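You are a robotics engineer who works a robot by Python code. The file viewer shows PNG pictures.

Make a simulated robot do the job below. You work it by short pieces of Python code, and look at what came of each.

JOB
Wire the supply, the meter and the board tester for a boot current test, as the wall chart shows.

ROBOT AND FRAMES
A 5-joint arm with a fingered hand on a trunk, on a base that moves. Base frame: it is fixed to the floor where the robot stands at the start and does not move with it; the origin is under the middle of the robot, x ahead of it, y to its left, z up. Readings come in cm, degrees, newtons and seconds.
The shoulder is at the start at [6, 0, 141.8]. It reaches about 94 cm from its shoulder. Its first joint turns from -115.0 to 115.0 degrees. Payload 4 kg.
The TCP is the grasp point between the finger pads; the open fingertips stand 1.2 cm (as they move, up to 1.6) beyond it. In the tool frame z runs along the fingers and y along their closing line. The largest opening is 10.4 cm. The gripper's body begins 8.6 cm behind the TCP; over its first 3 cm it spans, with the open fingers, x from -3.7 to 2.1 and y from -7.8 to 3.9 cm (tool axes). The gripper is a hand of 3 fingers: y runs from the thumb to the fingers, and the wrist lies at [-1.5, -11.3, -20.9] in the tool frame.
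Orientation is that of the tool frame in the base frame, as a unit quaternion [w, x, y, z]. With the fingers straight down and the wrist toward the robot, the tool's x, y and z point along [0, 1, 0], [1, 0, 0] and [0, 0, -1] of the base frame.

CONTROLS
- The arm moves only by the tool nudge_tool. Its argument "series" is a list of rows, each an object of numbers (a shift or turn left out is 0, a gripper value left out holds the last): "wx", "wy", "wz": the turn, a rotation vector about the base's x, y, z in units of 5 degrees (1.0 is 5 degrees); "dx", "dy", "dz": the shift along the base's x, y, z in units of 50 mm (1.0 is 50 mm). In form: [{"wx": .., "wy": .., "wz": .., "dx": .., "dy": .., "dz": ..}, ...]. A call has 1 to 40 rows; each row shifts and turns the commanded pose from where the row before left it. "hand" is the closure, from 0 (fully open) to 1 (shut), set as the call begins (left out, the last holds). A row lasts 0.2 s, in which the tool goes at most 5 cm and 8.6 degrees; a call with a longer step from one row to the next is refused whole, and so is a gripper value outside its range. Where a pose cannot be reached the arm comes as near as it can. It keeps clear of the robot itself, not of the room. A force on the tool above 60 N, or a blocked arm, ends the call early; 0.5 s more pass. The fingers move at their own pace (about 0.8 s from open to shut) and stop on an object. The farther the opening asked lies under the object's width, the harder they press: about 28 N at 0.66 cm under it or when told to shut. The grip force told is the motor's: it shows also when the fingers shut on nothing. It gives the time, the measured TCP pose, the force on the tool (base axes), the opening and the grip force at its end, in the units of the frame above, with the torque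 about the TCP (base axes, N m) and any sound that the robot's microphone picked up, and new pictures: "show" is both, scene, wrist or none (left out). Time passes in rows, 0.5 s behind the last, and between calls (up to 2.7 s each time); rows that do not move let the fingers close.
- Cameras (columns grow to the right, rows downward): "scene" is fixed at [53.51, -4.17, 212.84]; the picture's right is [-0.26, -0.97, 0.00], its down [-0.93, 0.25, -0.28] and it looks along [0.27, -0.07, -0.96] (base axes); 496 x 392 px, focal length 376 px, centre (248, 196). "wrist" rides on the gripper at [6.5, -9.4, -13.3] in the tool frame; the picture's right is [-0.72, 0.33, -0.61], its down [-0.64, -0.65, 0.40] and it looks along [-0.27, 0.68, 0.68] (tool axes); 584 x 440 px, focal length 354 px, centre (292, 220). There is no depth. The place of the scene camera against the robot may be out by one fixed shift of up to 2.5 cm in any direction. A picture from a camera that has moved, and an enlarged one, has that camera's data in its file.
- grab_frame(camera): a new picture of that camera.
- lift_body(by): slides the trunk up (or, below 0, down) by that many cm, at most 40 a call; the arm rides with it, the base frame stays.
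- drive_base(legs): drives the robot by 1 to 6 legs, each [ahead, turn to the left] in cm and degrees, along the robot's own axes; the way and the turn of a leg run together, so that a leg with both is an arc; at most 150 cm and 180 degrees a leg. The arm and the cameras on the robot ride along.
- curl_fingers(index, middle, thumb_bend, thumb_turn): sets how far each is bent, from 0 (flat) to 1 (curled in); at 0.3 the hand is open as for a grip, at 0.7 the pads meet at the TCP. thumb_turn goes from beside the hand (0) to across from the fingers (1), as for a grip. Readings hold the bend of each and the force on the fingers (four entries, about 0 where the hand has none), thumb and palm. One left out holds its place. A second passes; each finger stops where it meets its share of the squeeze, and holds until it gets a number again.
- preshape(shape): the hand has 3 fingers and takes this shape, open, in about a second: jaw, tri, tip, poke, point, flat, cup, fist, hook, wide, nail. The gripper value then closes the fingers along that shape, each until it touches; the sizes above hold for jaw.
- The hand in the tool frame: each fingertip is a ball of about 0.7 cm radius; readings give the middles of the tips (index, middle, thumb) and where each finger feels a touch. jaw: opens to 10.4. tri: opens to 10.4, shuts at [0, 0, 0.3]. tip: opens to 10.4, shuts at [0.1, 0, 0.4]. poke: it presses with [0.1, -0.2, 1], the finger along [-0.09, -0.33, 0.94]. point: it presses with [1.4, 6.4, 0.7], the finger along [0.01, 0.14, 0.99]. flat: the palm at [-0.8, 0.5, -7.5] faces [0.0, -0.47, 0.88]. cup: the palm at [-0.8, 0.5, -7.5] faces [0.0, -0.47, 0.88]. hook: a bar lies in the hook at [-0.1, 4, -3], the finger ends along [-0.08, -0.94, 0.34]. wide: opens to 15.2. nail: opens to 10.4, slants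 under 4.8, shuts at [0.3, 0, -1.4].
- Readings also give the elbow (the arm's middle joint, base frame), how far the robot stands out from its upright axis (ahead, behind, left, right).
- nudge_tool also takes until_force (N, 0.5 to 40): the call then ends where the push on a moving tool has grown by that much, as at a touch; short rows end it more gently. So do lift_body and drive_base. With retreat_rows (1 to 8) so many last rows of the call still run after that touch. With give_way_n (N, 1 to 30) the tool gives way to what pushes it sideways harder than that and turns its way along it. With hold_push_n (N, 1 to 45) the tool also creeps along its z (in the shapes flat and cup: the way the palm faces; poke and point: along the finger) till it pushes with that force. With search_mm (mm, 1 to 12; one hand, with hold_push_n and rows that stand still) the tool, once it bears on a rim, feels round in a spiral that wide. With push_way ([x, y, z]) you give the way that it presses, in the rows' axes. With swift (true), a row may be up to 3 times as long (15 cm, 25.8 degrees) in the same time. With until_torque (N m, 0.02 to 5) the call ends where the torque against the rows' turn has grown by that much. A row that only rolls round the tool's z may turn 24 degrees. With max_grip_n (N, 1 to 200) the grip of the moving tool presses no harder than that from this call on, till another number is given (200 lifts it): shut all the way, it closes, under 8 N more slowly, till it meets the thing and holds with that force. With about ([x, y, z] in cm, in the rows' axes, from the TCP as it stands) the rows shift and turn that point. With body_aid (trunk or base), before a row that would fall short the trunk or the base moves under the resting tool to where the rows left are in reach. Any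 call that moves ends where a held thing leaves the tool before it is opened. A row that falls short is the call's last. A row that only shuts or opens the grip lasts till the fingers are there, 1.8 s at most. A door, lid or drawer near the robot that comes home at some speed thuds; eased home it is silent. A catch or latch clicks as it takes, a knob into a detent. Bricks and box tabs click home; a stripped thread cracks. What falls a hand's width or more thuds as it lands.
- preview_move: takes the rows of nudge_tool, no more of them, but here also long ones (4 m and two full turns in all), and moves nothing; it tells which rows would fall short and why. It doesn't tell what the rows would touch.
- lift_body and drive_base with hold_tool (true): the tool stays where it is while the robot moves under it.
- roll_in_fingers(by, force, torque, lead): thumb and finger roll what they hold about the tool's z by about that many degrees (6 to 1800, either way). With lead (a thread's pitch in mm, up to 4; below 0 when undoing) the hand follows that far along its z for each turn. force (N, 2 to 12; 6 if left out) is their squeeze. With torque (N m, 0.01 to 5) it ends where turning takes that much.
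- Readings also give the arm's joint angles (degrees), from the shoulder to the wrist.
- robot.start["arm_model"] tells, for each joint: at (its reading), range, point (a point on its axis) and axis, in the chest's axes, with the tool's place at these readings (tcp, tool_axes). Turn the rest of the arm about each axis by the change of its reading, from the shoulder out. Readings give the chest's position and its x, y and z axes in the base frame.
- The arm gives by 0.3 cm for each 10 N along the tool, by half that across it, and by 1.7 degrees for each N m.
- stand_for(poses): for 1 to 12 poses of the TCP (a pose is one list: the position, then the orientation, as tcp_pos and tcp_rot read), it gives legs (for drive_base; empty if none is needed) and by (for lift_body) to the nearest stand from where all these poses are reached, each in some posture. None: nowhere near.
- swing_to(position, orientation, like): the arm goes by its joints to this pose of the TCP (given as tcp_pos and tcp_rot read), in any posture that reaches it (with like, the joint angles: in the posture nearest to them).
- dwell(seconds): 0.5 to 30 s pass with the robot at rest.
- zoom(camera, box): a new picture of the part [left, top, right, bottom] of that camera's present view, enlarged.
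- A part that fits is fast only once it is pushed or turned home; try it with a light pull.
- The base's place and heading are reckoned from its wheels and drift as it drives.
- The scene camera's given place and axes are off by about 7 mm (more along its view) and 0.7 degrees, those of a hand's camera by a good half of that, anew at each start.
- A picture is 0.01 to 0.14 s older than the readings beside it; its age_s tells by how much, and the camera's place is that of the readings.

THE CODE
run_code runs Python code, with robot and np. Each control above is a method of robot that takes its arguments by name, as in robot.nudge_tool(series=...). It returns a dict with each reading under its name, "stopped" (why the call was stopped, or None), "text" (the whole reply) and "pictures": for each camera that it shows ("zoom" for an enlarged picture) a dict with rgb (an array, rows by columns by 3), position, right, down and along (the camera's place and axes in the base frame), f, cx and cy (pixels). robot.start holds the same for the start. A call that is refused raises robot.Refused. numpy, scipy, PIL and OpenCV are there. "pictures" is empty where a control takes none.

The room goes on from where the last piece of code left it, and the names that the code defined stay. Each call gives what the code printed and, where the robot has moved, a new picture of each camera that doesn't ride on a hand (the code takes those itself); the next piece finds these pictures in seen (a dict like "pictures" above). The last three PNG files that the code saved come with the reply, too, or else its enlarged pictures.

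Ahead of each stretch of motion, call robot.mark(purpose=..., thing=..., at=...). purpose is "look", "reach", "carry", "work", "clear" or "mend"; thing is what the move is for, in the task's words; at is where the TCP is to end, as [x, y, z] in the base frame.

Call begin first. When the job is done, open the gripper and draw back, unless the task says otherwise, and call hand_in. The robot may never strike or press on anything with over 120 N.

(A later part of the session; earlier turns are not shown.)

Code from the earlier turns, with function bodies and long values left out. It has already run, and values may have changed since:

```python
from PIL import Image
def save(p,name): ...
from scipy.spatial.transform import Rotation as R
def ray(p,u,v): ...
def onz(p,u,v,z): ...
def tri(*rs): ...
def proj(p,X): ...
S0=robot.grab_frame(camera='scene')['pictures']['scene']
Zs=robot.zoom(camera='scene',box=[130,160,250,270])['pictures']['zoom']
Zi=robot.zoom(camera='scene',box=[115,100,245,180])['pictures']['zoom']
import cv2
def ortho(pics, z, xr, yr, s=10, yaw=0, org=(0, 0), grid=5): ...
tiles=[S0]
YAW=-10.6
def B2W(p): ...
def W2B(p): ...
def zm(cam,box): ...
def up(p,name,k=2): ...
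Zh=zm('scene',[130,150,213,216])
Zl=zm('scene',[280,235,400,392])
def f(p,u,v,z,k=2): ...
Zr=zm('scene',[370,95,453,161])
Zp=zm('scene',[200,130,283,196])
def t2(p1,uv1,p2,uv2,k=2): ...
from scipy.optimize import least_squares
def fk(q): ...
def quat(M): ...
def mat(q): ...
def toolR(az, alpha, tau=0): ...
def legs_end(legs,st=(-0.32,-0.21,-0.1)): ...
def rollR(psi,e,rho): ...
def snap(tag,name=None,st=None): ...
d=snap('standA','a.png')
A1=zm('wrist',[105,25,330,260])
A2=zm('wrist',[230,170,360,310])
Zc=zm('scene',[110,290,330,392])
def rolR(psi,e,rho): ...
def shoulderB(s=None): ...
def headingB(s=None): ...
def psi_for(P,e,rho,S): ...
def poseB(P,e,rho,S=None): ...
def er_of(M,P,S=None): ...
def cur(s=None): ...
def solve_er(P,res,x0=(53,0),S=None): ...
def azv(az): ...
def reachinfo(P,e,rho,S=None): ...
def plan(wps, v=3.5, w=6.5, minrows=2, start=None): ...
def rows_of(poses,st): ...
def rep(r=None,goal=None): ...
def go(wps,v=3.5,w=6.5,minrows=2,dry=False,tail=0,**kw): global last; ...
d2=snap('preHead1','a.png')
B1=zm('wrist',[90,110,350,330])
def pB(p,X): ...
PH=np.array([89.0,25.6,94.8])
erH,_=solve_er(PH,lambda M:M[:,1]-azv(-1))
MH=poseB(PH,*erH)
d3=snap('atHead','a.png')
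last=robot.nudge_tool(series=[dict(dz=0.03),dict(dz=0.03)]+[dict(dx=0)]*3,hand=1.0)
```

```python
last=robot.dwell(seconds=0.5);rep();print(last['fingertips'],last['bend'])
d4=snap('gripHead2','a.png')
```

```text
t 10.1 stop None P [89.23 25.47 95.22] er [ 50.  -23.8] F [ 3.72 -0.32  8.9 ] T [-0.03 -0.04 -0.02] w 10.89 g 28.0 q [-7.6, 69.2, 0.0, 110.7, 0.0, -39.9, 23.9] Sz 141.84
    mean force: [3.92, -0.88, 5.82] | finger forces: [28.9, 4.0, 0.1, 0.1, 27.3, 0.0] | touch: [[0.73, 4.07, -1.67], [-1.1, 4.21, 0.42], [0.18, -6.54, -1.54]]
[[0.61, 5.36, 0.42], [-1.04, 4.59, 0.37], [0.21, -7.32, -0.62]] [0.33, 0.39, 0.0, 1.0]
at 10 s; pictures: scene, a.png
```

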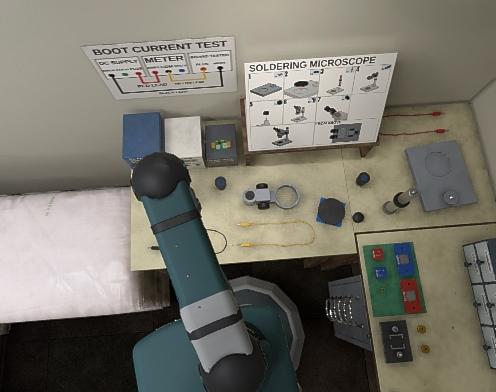

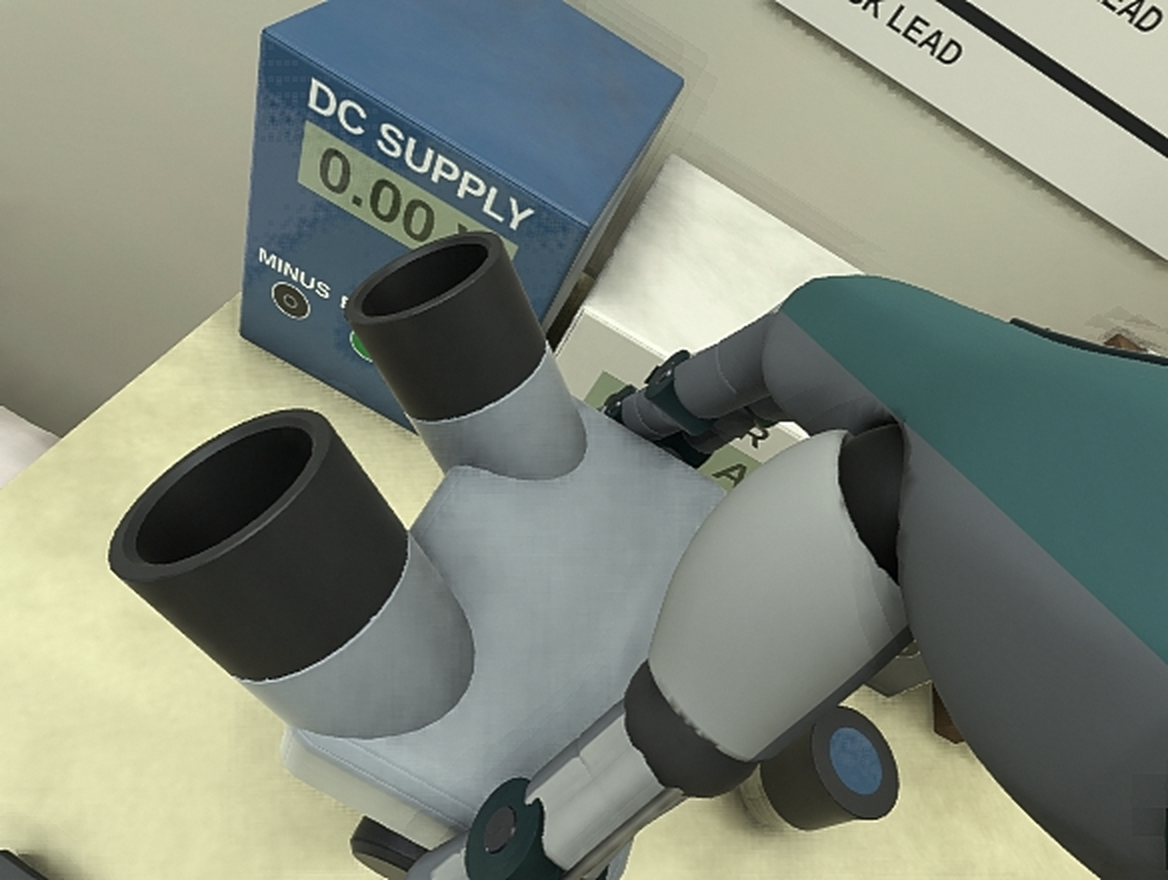

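```python
robot.mark(purpose='carry',thing='microscope head to a free spot',at=list(B2W([94,-25,95])))
last=robot.nudge_tool(series=[dict(dz=0.05),dict(dz=0.08),dict(dz=0.1),dict(dz=0.1),dict(dz=0.1),dict(dz=0.05)]+[dict(dx=0)]*3);rep();print(last['fingertips'],last['bend'])
d5=snap('liftHead','a.png')
up(zm('scene',[130,150,213,216]),'b.png')
```

```text
t 13.0 stop None P [88.98 25.54 97.32] er [ 50.3 -23.9] F [ -0.68   0.38 -10.9 ] T [ 0.03 -0.12  0.  ] w 10.52 g 27.4 q [-7.7, 65.5, 0.0, 113.9, 0.0, -39.1, 23.9] Sz 141.77
    mean force: [0.08, 0.11, -10.81] | finger forces: [31.1, 5.4, 0.0, 0.1, 36.1, 0.0] | touch: [[0.7, 4.13, -1.48], [-1.07, 4.21, 0.49], [0.04, -6.52, -1.36]] | joints allow a turn about the tool's z of: [0.0, 0.0]
[[0.64, 5.18, 0.5], [-1.08, 4.7, 0.49], [0.02, -7.2, -0.49]] [0.33, 0.39, 0.0, 0.97]
at 13 s; pictures: scene, a.png, b.png
```

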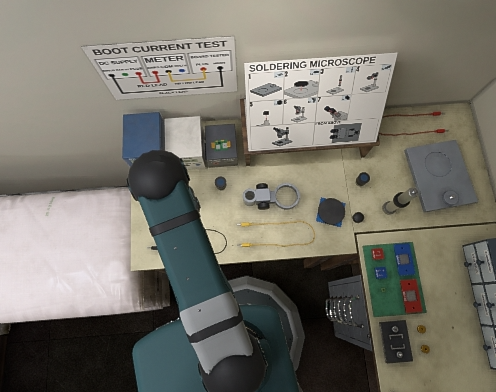

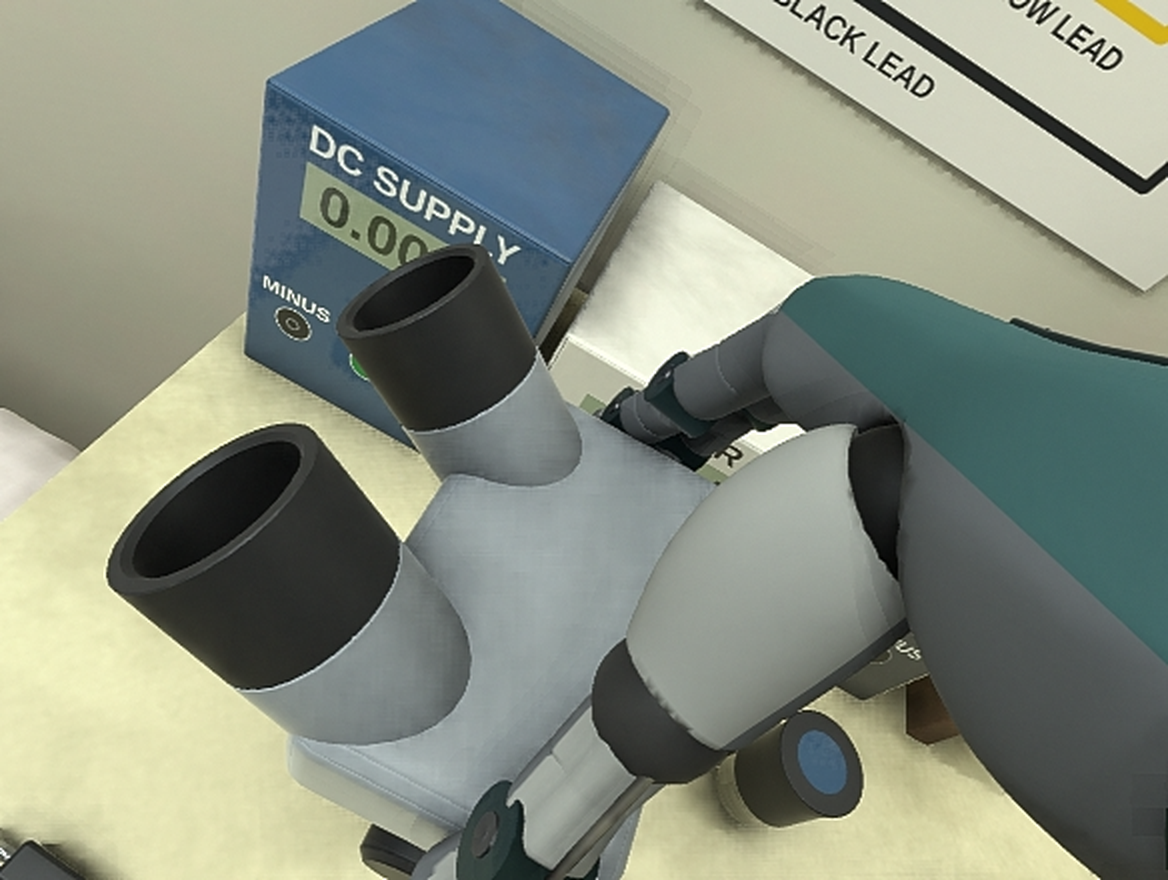

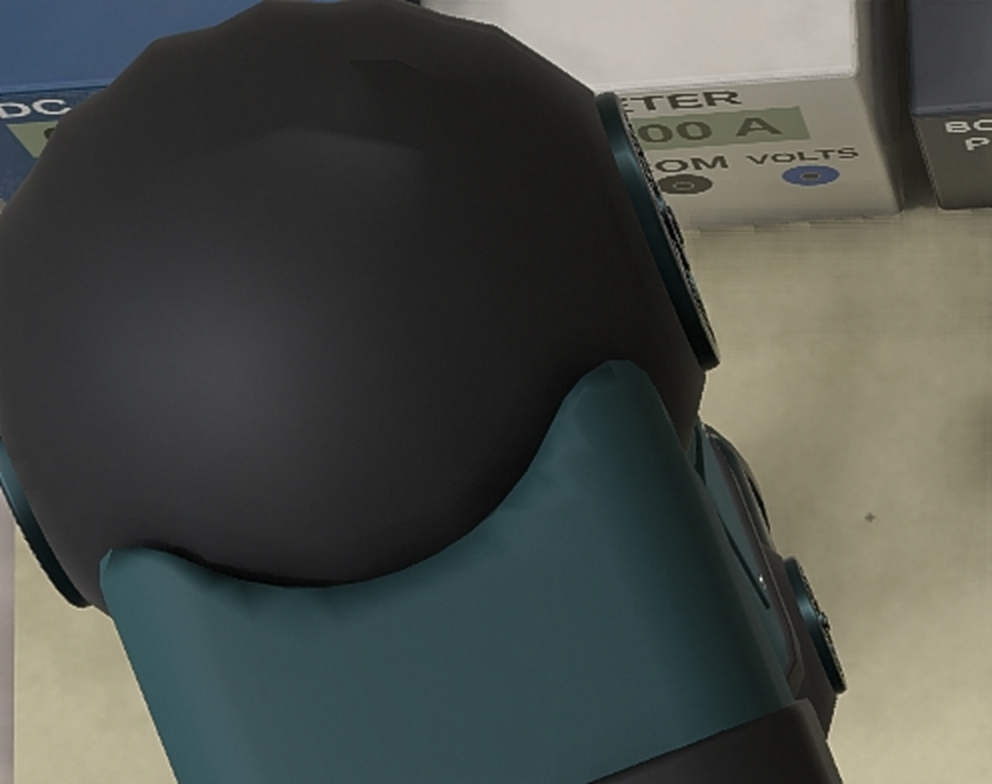

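```python
last=robot.nudge_tool(series=[dict(dz=0.05),dict(dz=0.1),dict(dz=0.1),dict(dz=0.05)]+[dict(dx=0)]*2);rep();print(last['fingertips'],last['bend'])
d6=snap('liftHead2','a.png')
def shift(pa,pb,box):
    a=cv2.cvtColor(pa['rgb'],cv2.COLOR_RGB2GRAY)[box[1]:box[3],box[0]:box[2]].astype(np.float32);b=cv2.cvtColor(pb['rgb'],cv2.COLOR_RGB2GRAY)[box[1]:box[3],box[0]:box[2]].astype(np.float32)
    w=np.eye(2,3,dtype=np.float32);cc,w=cv2.findTransformECC(a,b,w,cv2.MOTION_TRANSLATION);return w[:,2],cc
print(shift(d5['pic'],d6['pic'],(110,290,220,375)),shift(d5['pic'],d6['pic'],(215,195,285,250)))
up(zm('scene',[270,140,400,243]),'b.png')
```

```text
t 14.5 stop None P [89.08 25.43 98.76] er [ 50.3 -23.8] F [  0.04   0.31 -11.3 ] T [-0.06 -0.09 -0.02] w 10.55 g 27.8 q [-7.6, 62.9, 0.0, 115.5, 0.0, -38.2, 23.8] Sz 141.77
    mean force: [-0.29, 0.01, -10.42] | finger forces: [31.1, 5.0, 0.0, 0.1, 36.0, 0.0] | touch: [[0.75, 4.02, -1.46], [-1.11, 4.1, 0.49], [-0.05, -6.54, -1.29]] | joints allow a turn about the tool's z of: [0.0, 0.0]
[[0.64, 5.18, 0.5], [-1.12, 4.61, 0.44], [0.07, -7.22, -0.47]] [0.33, 0.39, 0.0, 0.96]
(array([-1.13, -1.74], dtype=float32), 0.9982134629009777) (array([ 0.07, -0.52], dtype=float32), 0.954505937487795)
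at 15 s; pictures: scene, a.png, b.png
```

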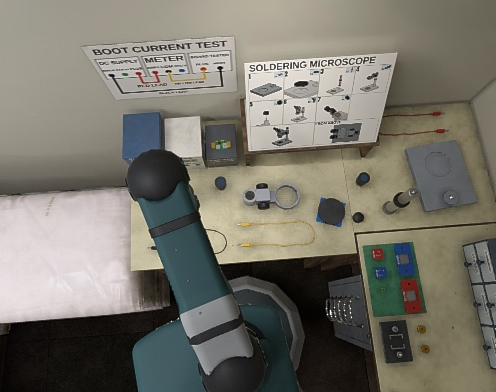

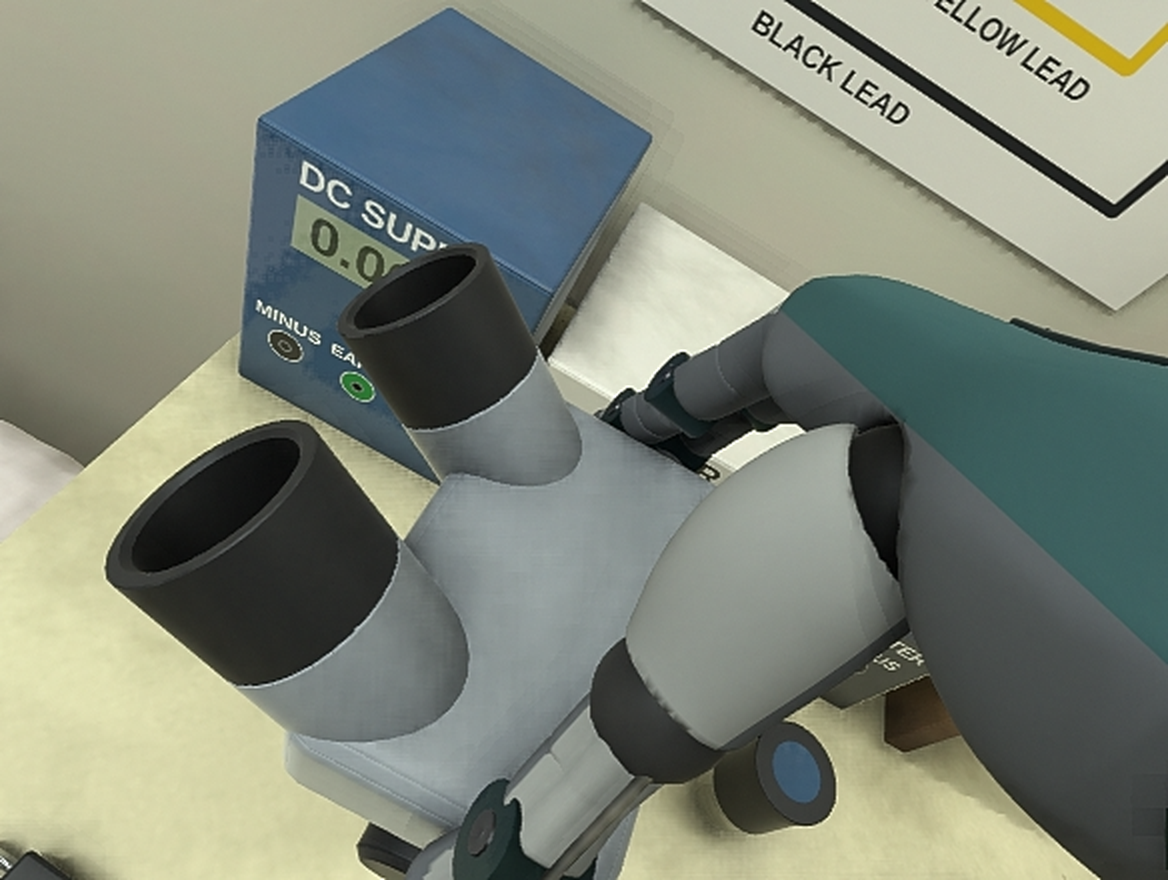

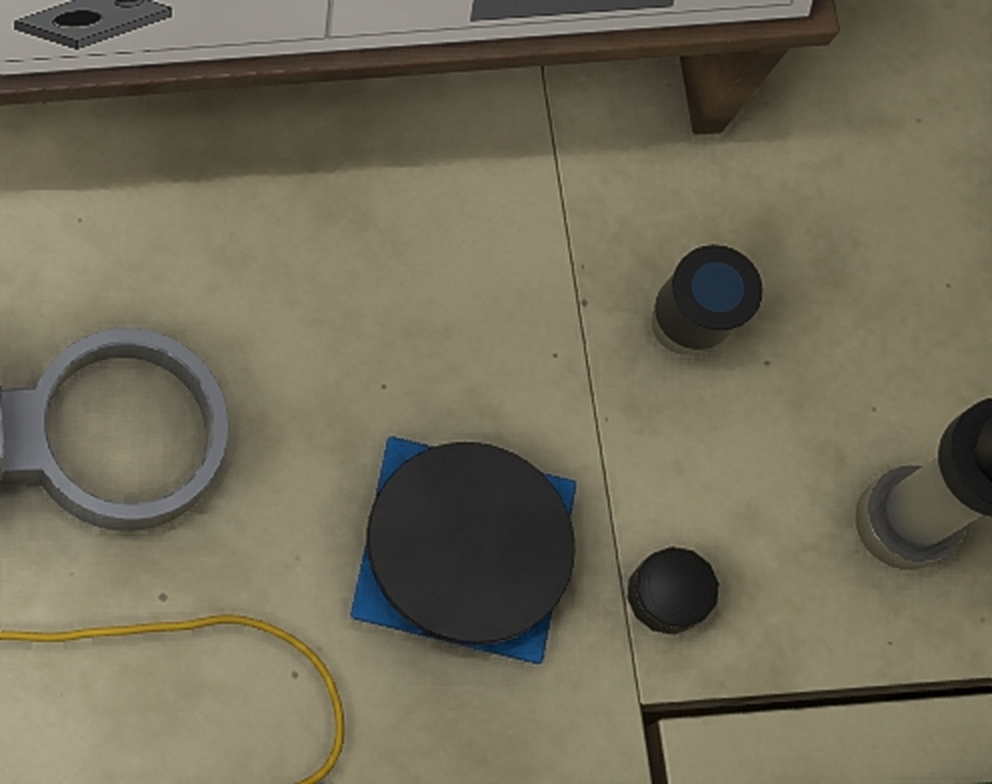

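```python
def rim(p,pts,k=2):
    e=cv2.fitEllipse(np.array(pts,np.float32));return e[0]
# 3D points of the head before the grip
pts3=[];pts2=[]
for n,a,b,c in [('nearTop',(258,405),(274,422),(212,505)),('farTop',(352,303),(461,240),(413,291)),('NL',(288,525),(328,668),(290,734)),('farroot',(372,406),(478,426),(449,476))]:
    X,e=t2(d2['pic'],a,d3['pic'],b);print(n,X,e);pts3.append(X);pts2.append(c)
pts3=np.array(pts3);C0=np.array([89,25.6,94.8])
def resid(x):
    Rm=R.from_rotvec(x[3:],degrees=True).as_matrix()
    return np.concatenate([pB(d6['pic'],Rm@(X-C0)+C0+x[:3])-np.array(c)/2 for X,c in zip(pts3,pts2)])
s=least_squares(resid,[-1,0,3.6,0,0,0]);print(s.x,s.fun)
# scene camera correction
obs=[(Zh,(107,227),(100.86,39.55,86.31)),(Zh,(810,176),(101.14,18.67,86.26)),(Zh,(632,652),(83.96,22.87,96.39)),(Zh,(634,295),(93.99,22.69,96.56)),(Zh,(388,660),(83.99,29.13,96.35)),(Zh,(567,718),(84.0,25.6,90.39)),(Zh,(72,273),(101,41.66,82.0)),(Zp,(192,397),(101.03,12.3,86.34)),(Zs,(210,478),(80.59,36.45,82.59)),(Zi,(56,528),(100.74,41.7,96.86))]
SC=np.zeros(6)
def fixS(p,x=None):
    x=SC if x is None else x
    Rm=R.from_rotvec(x[3:],degrees=True).as_matrix();q=dict(p)
    q['position']=p['position']+x[:3]
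    for k in('right','down','along'): q[k]=Rm@p[k]
    return q
def resid(x):
    return np.r_[np.concatenate([(pB(fixS(p,x),X)-np.array(uv)/2)*130/p['f']/0.12 for p,uv,X in obs]),x[:3]/1.3,x[3:]/0.45]
s=least_squares(resid,np.zeros(6));SC=s.x;print(SC,s.fun)
ZT=81.9
def fs(p,u,v,z,k=2): return W2B(onz(fixS(p),u/k,v/k,z))
for n,uv in dict(Btip=(936,422),Bfront=(891,425),Bback=(802,430),Atip=(890,216),plateBL=(411,660)).items(): print(n,fs(Zr,*uv,82.6))
print(fs(S0,131,270,ZT,1),fs(S0,356,253,ZT,1),fs(Zl,319,165,0),fs(Zl,543,345,60))
Image.fromarray(ortho([fixS(t) for t in tiles],ZT,(55,130),(-95,50),s=10,grid=10,yaw=YAW)).save('a.png')
```

```text
nearTop [ 80.8   29.29 107.  ] [0.05, 0.05]
farTop [94.01 32.2  97.7 ] [0.08, 0.08]
NL [83.95 29.29 96.26] [0.08, 0.08]
farroot [91.63 29.51 94.75] [0.12, 0.12]
[-1.06 -0.08  3.69 -0.97  4.41  1.39] [-0.09 -0.04  2.23  0.47  1.22  0.66 -3.46 -1.16]
[-0.96  0.13 -2.1  -0.53  0.14  0.26] [-0.83 -0.65  0.49 -1.04 -0.59  0.01 -1.71 -0.85  0.92  1.68 -0.57 -1.28  0.02  0.17  0.75  0.32 -0.22  0.23  1.75  1.37 -0.74  0.1  -1.62 -1.19  0.31  0.57]
Btip [109.89 -75.1   82.6 ]
Bfront [109.88 -73.65  82.6 ]
Bback [109.9  -70.79  82.6 ]
Atip [117.14 -75.21  82.6 ]
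plateBL [102.96 -56.96  82.6 ]
[66.49 42.87 81.9 ] [ 66.89 -33.64  81.9 ] [ 69.84 -28.94   0.  ] [ 50.02 -34.83  60.  ]
at 15 s; pictures: a.png
```

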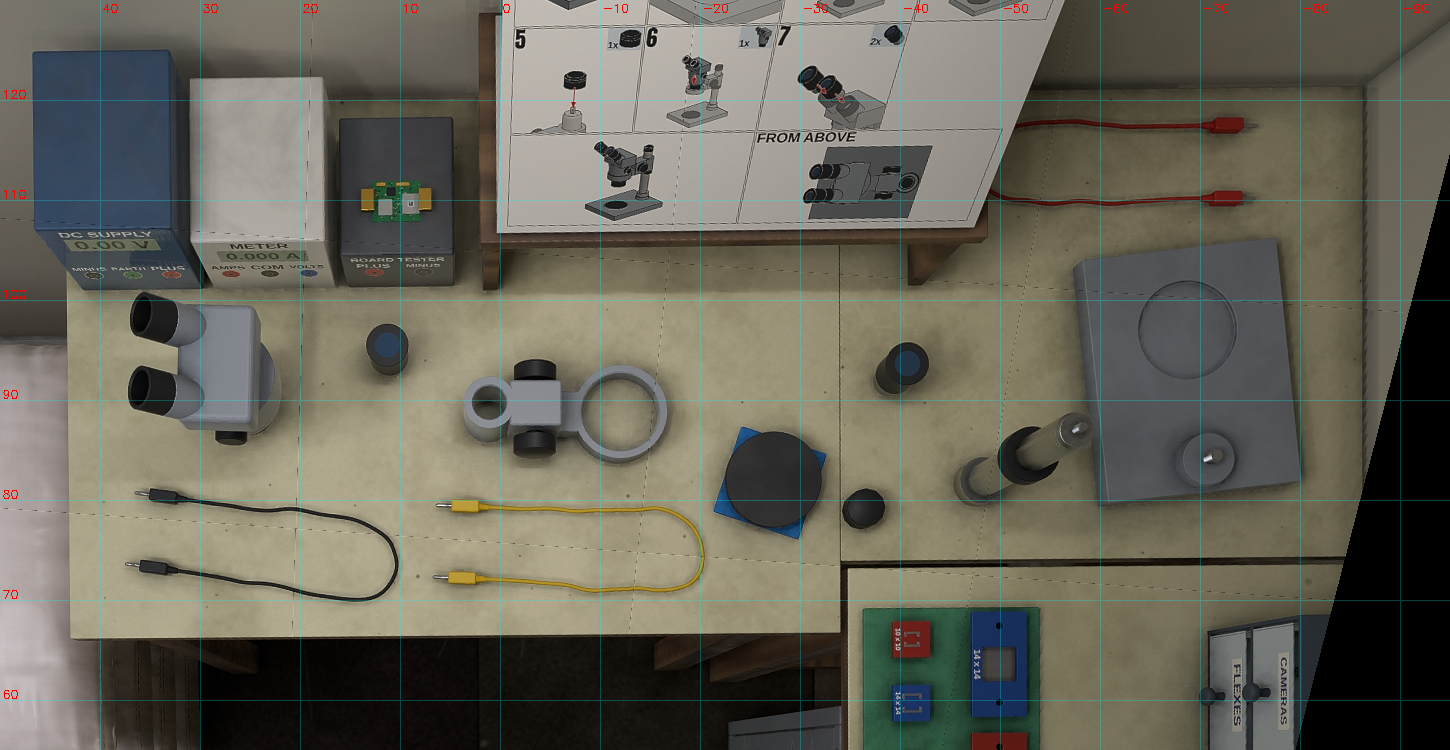

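```python
pts3=[];pts2=[]
for n,a,b,c in [('nearTop',(255,569),(274,422),(212,505)),('farTop',(262,337),(461,240),(413,291)),('NL',(388,660),(328,668),(290,734)),('farroot',(385,432),(478,426),(449,476)),('knob',(567,718),(422,828),None)]:
    X,e=t2(fixS(Zh),a,d3['pic'],b);print(n,X,e)
    if c: pts3.append(X);pts2.append(c)
pts3=np.array(pts3);HEADPTS=pts3.copy()
def resid(x):
    Rm=R.from_rotvec(x[3:],degrees=True).as_matrix()
    return np.concatenate([pB(d6['pic'],Rm@(X-C0)+C0+x[:3])-pB(d3['pic'],X)-(np.array(c)-np.array(b))/2 for X,c,b in zip(pts3,pts2,[(274,422),(461,240),(328,668),(478,426)])])
s=least_squares(resid,[-1,0,3.6,0,0,0]);print(s.x,s.fun)
```

```text
nearTop [86.35 32.24 98.27] [0.03, 0.03]
farTop [92.54 31.87 98.82] [0.09, 0.09]
NL [84.44 29.45 95.03] [0.12, 0.12]
farroot [90.76 29.42 95.6 ] [0.0, 0.0]
knob [83.97 25.68 89.56] [0.08, 0.08]
[-0.92 -0.18  3.84 -5.2  -3.74 -0.35] [-0.14 -0.16  0.23  0.82  0.    0.41 -0.05 -1.2 ]
at 15 s; pictures: none, as the robot has not moved
```

```python
Rm=R.from_rotvec(s.x[3:]*0.85,degrees=True).as_matrix()
P,M=cur()
up_t=M.T@Rm@np.array([0,0,1.]);base_t=M.T@(Rm@(np.array([89,25.6,81.9])-C0)+C0+s.x[:3]-P);print(up_t,base_t)
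G=np.array([93.3,-24.5,81.9]);Pp=G+[0,0,13]
for i in range(3):
    erP,_=solve_er(Pp,lambda M:M@up_t-[0,0,1],erH);Mp=poseB(Pp,*erP);Pp=G-Mp@base_t
print(Pp,erP,reachinfo(Pp,*erP),Mp)
robot.mark(purpose='carry',thing='microscope head to a free spot',at=list(B2W(Pp)))
go([(88.5,24.5,103,*erH),(89,17,105,*((erH+erP)/2)),(90,-5,105,*erP),(Pp[0]-0.5,Pp[1]+3,103.5,*erP),(Pp[0],Pp[1],Pp[2]+2.0,*erP)],v=2.4)
print(last['fingertips'])
d7=snap('overPark','a.png');up(zm('scene',[270,140,400,243]),'b.png')
```

```text
[ 0.33 -0.05 -0.94] [-4.31 -0.33 12.26]
[ 93.81 -25.37  94.87] [ 51.65 -32.07] {'psi': np.float64(-35.9), 'wrist': array([ 81.5, -20.4, 114.7]), 'dist': np.float64(55.1), 'cam': array([ 91.2, -17. , 110. ])} [[ 0.83  0.48  0.26]
 [ 0.44 -0.87  0.2 ]
 [ 0.33 -0.05 -0.94]]
t 16.3 stop stopped in row 7: the held thing left the tool; the commanded pose is now the measured one P [ 88.83  19.25 105.36] er [ 50.9 -27.8] F [ 0.31 -0.04  0.1 ] T [-0.06 -0.03  0.01] w 1.69 g 28.2 q [0.0, 50.9, 0.0, 125.6, 0.0, -35.5, 27.8] Sz 141.81
   err [-4.99 44.62  8.49] [-2.96 -0.08 49.27]
    finger forces: [0.0, 0.0, 0.0, 0.1, 0.0, 0.0] | joints allow a turn about the tool's z of: [0.0, 0.0] | heard: thud | stopped in row 7: the held thing left the tool; the commanded pose is now the measured one
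[[0.49, 0.58, -0.11], [-1.12, 1.16, -0.1], [0.08, -1.35, 0.39]]
at 17 s; pictures: scene, a.png, b.png
```

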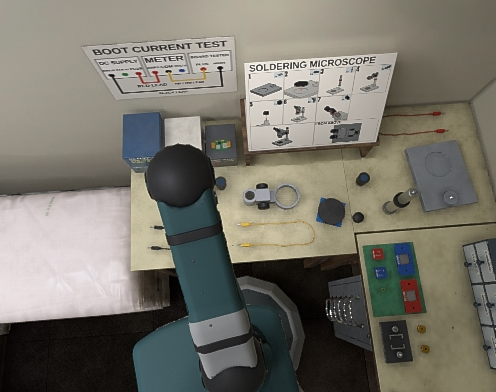

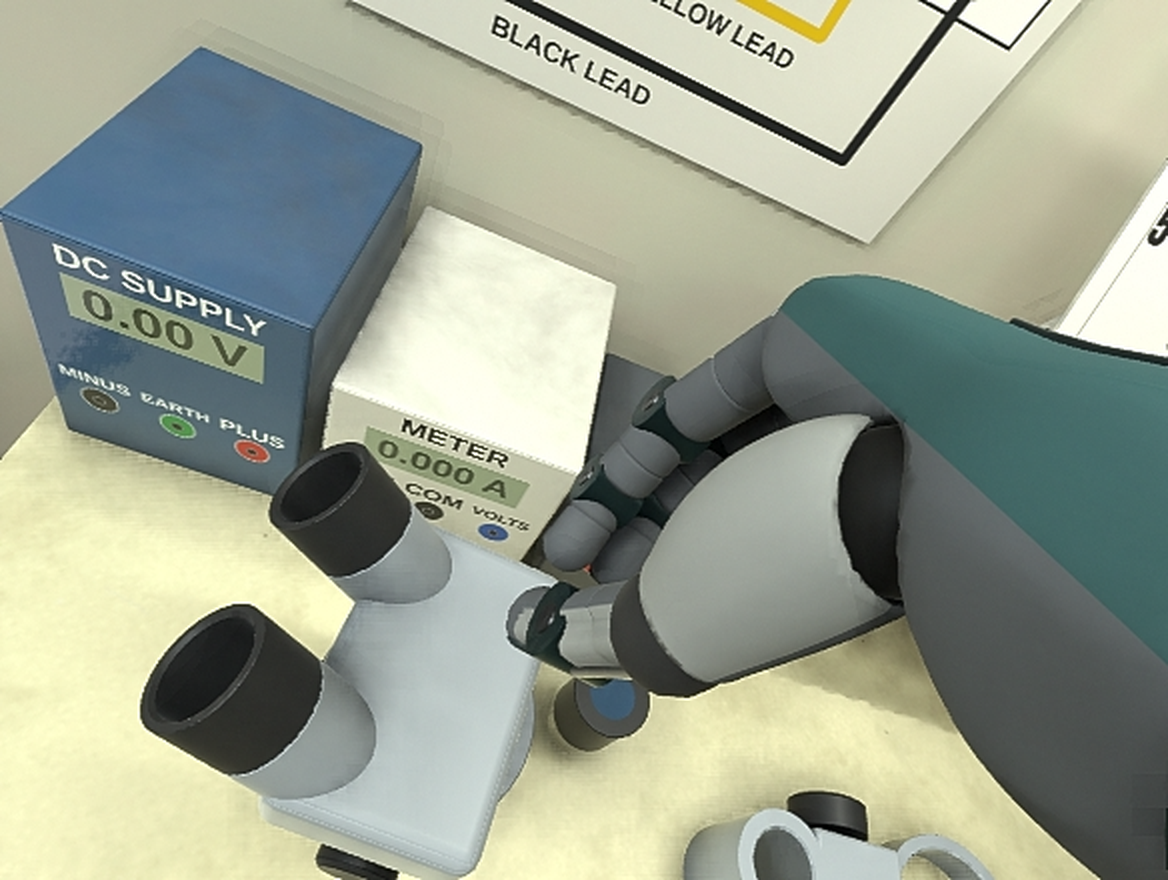

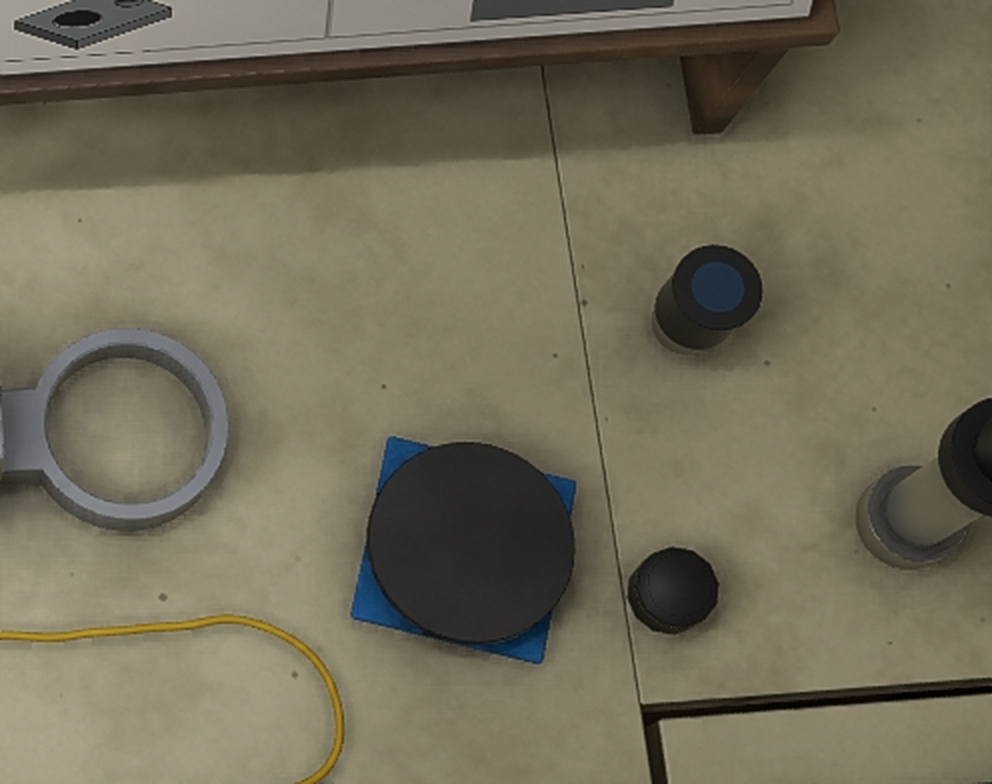

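```python
d8=snap('afterDrop','a.png')
print(shift(d7['pic'],d8['pic'],(70,300,220,420)))
C1=zm('wrist',[50,200,340,440]);up(C1,'b.png')
obsd=[(203,677),(318,489),(263,803),(357,601)]
def resid(x):
    Rm=R.from_rotvec([0,0,x[2]],degrees=True).as_matrix()
    return np.concatenate([pB(d8['pic'],Rm@(X-C0)+C0+[x[0],x[1],0])-np.array(c)/2 for X,c in zip(HEADPTS,obsd)])
s=least_squares(resid,[-1,0,0]);print(s.x,s.fun)
for uv in [(263,803),(474,862),(556,585)]: print(W2B(onz(d8['pic'],uv[0]/2,uv[1]/2,96.4)))
```

```text
(array([-4.44,  0.21], dtype=float32), 0.9898373797472714)
[-0.22 -5.68 -2.92] [ 0.02 -1.52 -0.42  1.86  0.97 -1.26 -1.11  2.02]
[84.13 23.97 96.4 ]
[83.95 17.69 96.4 ]
[93.51 16.86 96.4 ]
at 17 s; pictures: a.png, b.png
```

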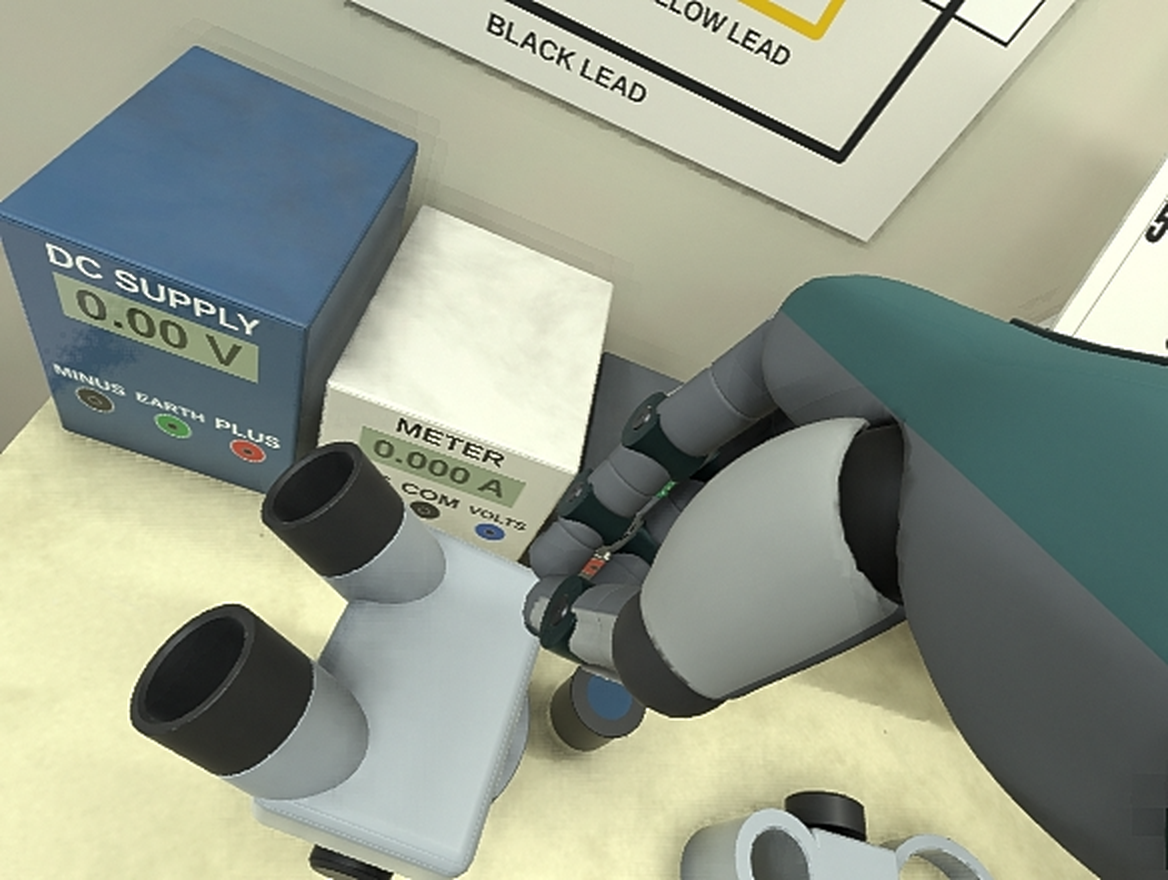

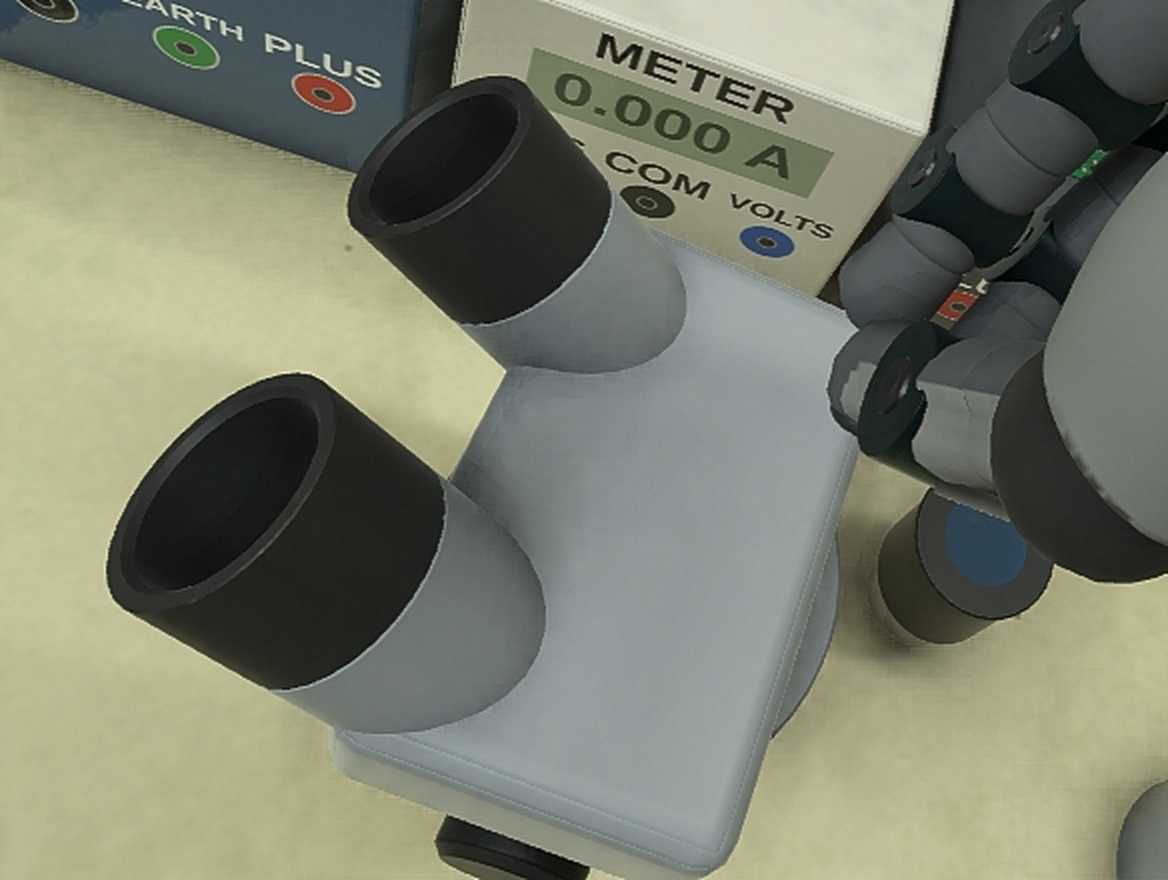

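```python
# head profile from view A1 (before it moved): intersect silhouette rays with the plane through the axis
axis0=np.array([89.0,25.6])
def prof(p,u,v,ax,k=2):
    o,dv=ray(p,u/k,v/k);o=W2B(o);dv=W2B(dv)
    t=((ax-o[:2])@dv[:2])/(dv[:2]@dv[:2]);X=o+t*dv
    return round(float(np.cross(np.r_[dv[:2],0]/np.linalg.norm(dv[:2]),np.r_[X[:2]-ax,0])[2]),2),round(X[2],2)
for uv in [(298,710),(342,655),(334,610),(372,555),(372,520),(441,420),(470,818),(503,778),(548,765),(597,720),(625,703),(730,598)]: print(uv,prof(A1,*uv,axis0))
def onB(p,u,v,z,k=2): return W2B(onz(p,u/k,v/k,z))
print('stack',fs(Zc,270,395,0),fs(Zc,270,395,10),fs(Zc,238,408,25),fs(Zc,150,415,60),fs(Zc,150,415,75))
for n,a,b in [('tip',(29,329),(70,654)),('relief end',(117,416),(168,714))]: print(n,t2(d['pic'],a,d2['pic'],b))
for n,uv in dict(B1tip=(105,239),B1f=(119,239),B1b=(149,240),B1r=(160,242),B2tip=(95,313),B2f=(110,313),B2b=(140,314),B2r=(151,315),Y1tip=(415,229),Y1f=(430,229),Y1b=(459,229),Y2tip=(417,302),Y2b=(461,302)).items(): print(n,fs(Zs,*uv,82.6,1))
for sy in (24,26,28,30):
    S=np.array([42.5,sy,141.8]);Pq=np.array([80.3,33.7,83.0])
    er,_=solve_er(Pq,lambda M:M[:,1]-azv(-7),S=S);M=poseB(Pq,*er,S);print(sy,er,'alpha',np.degrees(np.arcsin(M[2,0])))
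```

```text
(298, 710) (2.47, np.float64(82.02))
(342, 655) (2.44, np.float64(84.24))
(334, 610) (3.32, np.float64(85.29))
(372, 555) (3.39, np.float64(87.29))
(372, 520) (3.91, np.float64(88.14))
(441, 420) (4.03, np.float64(91.54))
(470, 818) (-3.15, np.float64(82.45))
(503, 778) (-3.13, np.float64(84.14))
(548, 765) (-3.86, np.float64(85.41))
(597, 720) (-4.07, np.float64(87.47))
(625, 703) (-4.35, np.float64(88.43))
(730, 598) (-4.62, np.float64(92.77))
stack [55.05 45.47  0.  ] [54.93 43.58 10.  ] [53.67 44.1  25.  ] [53.39 44.29 60.  ] [53.29 40.45 75.  ]
tip (array([80.59, 36.45, 82.59]), [0.02, 0.02])
relief end (array([79.94, 31.27, 82.66]), [0.0, 0.0])
B1tip [80.61 36.42 82.6 ]
B1f [80.52 35.07 82.6 ]
B1b [80.22 32.18 82.6 ]
B1r [79.95 31.12 82.6 ]
B2tip [73.48 37.36 82.6 ]
B2f [73.38 35.93 82.6 ]
B2b [73.09 33.08 82.6 ]
B2r [72.92 32.04 82.6 ]
Y1tip [79.54  6.4  82.6 ]
Y1f [79.44  4.95 82.6 ]
Y1b [79.25  2.13 82.6 ]
Y2tip [72.41  6.66 82.6 ]
Y2b [72.12  2.45 82.6 ]
24 [ 50.9  -21.99] alpha 13.658454126359079
26 [ 51.52 -18.56] alpha 11.419861205282983
28 [ 52.03 -15.11] alpha 9.22758645089653
30 [ 52.42 -11.66] alpha 7.07683714739179
at 17 s; pictures: none, as the robot has not moved
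```

```python
def baseB(s=None):
    s=s or last
    return np.r_[W2B(s['chest position'])[:2],headingB(s)]
b=baseB();print(b)
p1=b[:2]-20*azv(b[2])[:2];v=np.array([29.7,20.7])-p1;h=np.degrees(np.arctan2(v[1],v[0]));print(p1,h,np.linalg.norm(v))
robot.mark(purpose='reach',thing='black lead, first plug',at=list(B2W([80.3,33.7,83])))
last=robot.drive_base(legs=[[-20,0],[0,float(h-b[2])],[float(np.linalg.norm(v)),0]]);rep();print(baseB(),shoulderB(),last['stands out'])
d9=snap('standL','a.png')
Zs2=zm('scene',[125,150,255,275]);up(Zs2,'b.png')
up(zm('scene',[100,260,330,392]),'c.png')
```

```text
[36.45  6.9  10.04]
[16.76  3.42] 53.17383510240594 21.591364022039677
t 21.6 stop None P [ 57.89  65.56 105.53] er [ 50.9 -27.4] F [ 0.14 -0.18  0.2 ] T [ 0.05 -0.03  0.05] w 0.0 g 28.1 q [0.0, 50.8, 0.0, 125.5, 0.0, -35.3, 27.5] Sz 141.77
    finger forces: [0.0, 0.1, 0.0, 0.1, 0.1, 0.1]
[28.94 20.38 54.14] [ 32.46  25.25 141.78] [57.1, 28.6, 32.6, 32.6]
at 22 s; pictures: scene, a.png, b.png, c.png
```

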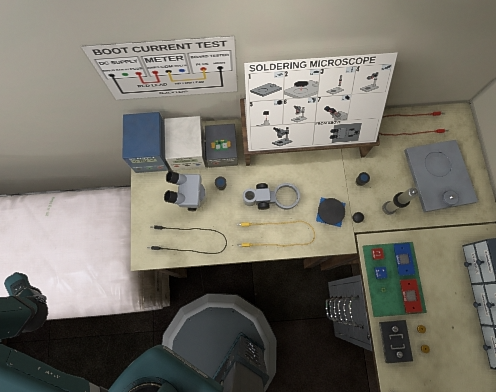

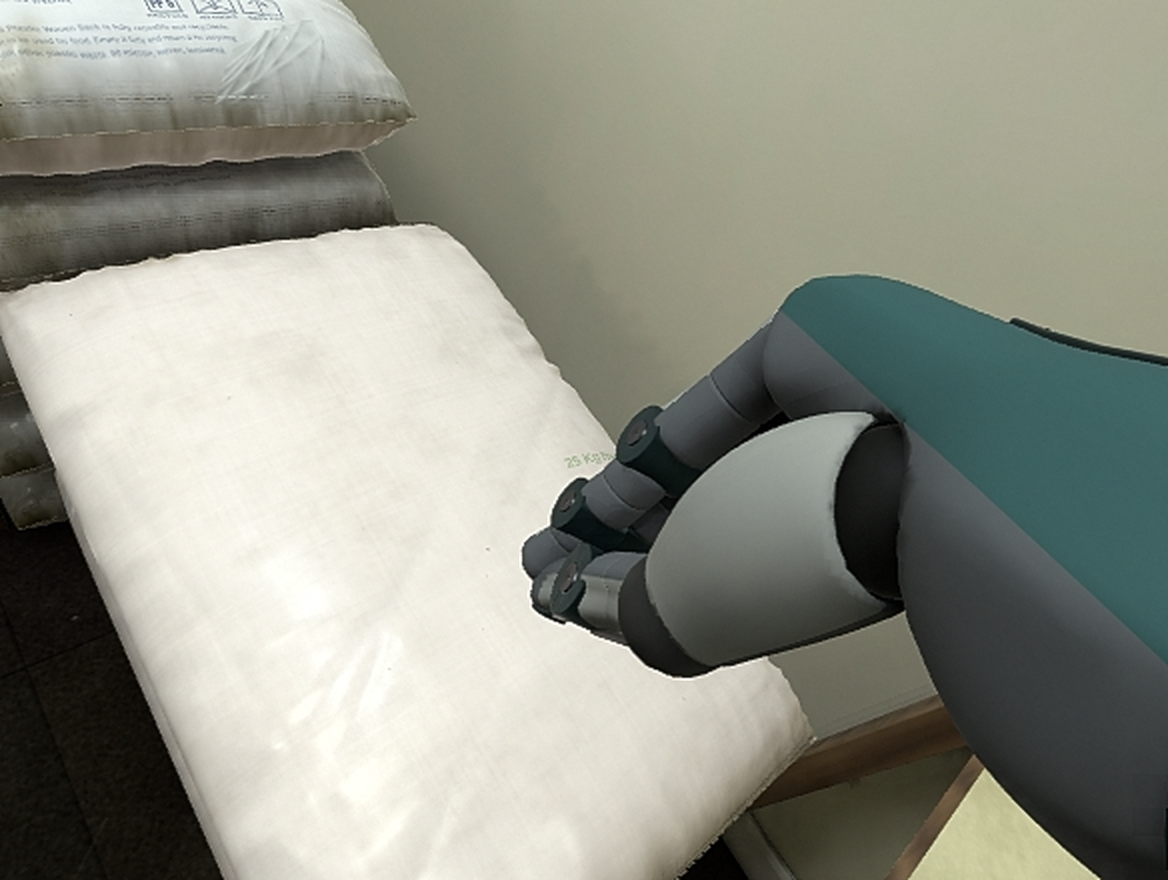

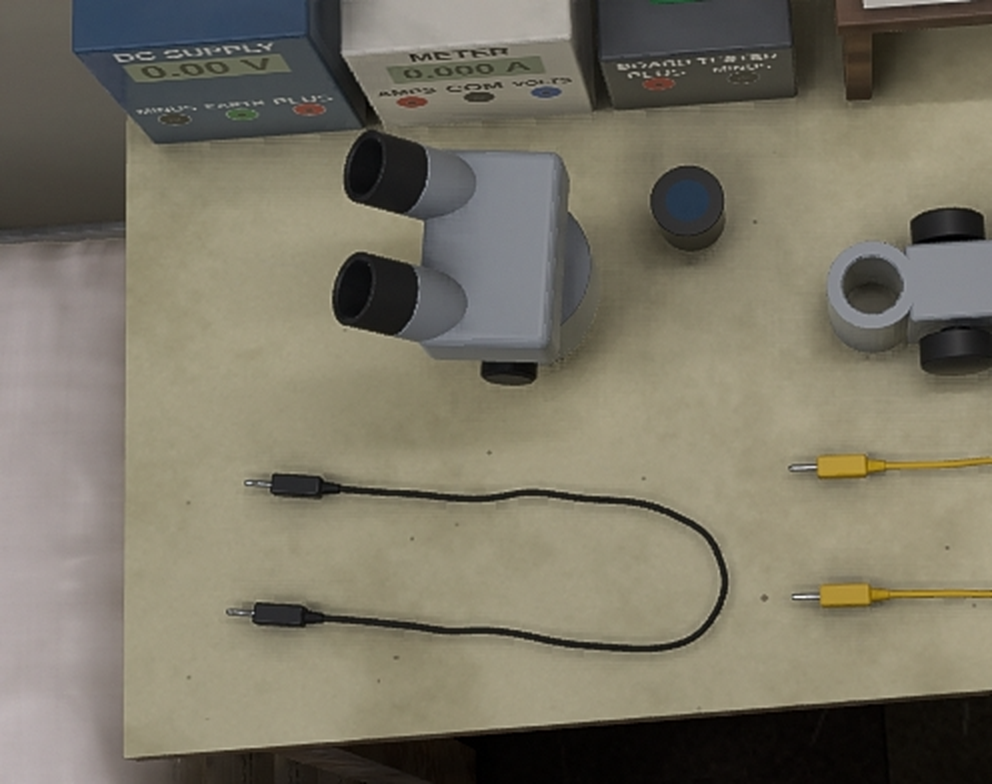

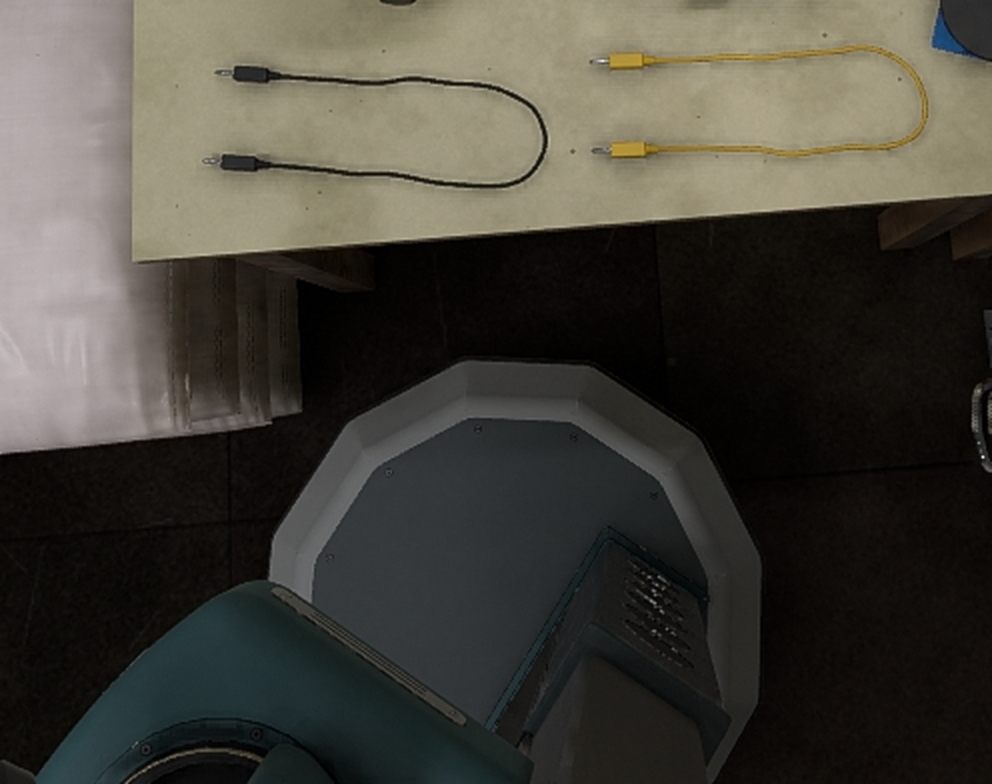

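```python
Zc2=zm('scene',[100,260,330,392])
b=baseB();Rh=R.from_euler('z',b[2],degrees=True).as_matrix()
def loc(X): return (Rh.T@(X-np.r_[b[:2],0])).round(1)
for z in (5,15,25):
    P=np.array([fs(Zc2,u,v,z)[:2] for u,v in [(270,545),(338,420),(462,357),(590,360),(702,430),(762,560),(758,700)]])
    s=least_squares(lambda c:np.linalg.norm(P-c[:2],axis=1)-c[2],[37,0,30]);print(z,s.x,s.fun,[loc(np.r_[p,0])[:2].tolist() for p in P])
for z in (25,35): print('mast foot',z,[loc(fs(Zc2,u,v,z))[:2].tolist() for u,v in [(608,530),(708,598),(490,720)]])
for z in (50,70,90): print('mast step',z,[loc(fs(Zc2,u,v,z))[:2].tolist() for u,v in [(592,622),(728,715),(590,660),(700,735)]])
for z in (120,128,132): print('chest',z,[loc(fs(Zc2,u,v,z))[:2].tolist() for u,v in [(255,582),(40,780),(530,765),(160,660)]])
print(last['robot x, y, heading'],last['chest position'])
```

```text
5 [30.59 20.04 30.15] [-0.22  0.48 -0.3  -0.12  0.26 -0.16  0.06] [[29.2, 7.5], [30.5, -8.5], [21.8, -22.6], [8.3, -30.6], [-7.6, -30.8], [-21.3, -21.9], [-28.7, -8.5]]
15 [31.65 19.34 28.68] [-0.21  0.45 -0.28 -0.12  0.25 -0.15  0.06] [[27.9, 5.7], [29.1, -9.4], [20.9, -22.8], [8.0, -30.4], [-7.2, -30.6], [-20.2, -22.2], [-27.2, -9.5]]
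25 [32.71 18.64 27.22] [-0.2   0.43 -0.27 -0.11  0.23 -0.14  0.05] [[26.6, 4.0], [27.7, -10.4], [19.9, -23.1], [7.7, -30.3], [-6.7, -30.5], [-19.1, -22.5], [-25.7, -10.4]]
mast foot 25 [[-3.4, -16.3], [-16.1, -16.2], [-2.9, 6.0]]
mast foot 35 [[-3.1, -16.9], [-15.2, -16.8], [-2.6, 4.2]]
mast step 50 [[-5.7, -10.3], [-20.3, -10.2], [-7.3, -7.5], [-19.0, -7.5]]
mast step 70 [[-4.8, -12.5], [-17.6, -12.4], [-6.1, -10.0], [-16.4, -10.0]]
mast step 90 [[-3.8, -14.6], [-14.8, -14.5], [-5.0, -12.5], [-13.9, -12.5]]
chest 120 [[13.5, -10.3], [17.3, 3.0], [-3.3, -10.5], [15.5, -4.6]]
chest 128 [[12.5, -11.8], [15.9, 0.3], [-2.9, -12.0], [14.3, -6.7]]
chest 132 [[12.0, -12.6], [15.2, -1.0], [-2.7, -12.8], [13.7, -7.7]]
[32.37, 15.11, 43.4] [32.2, 14.71, 141.77]
at 22 s; pictures: 112_zoom.png
```

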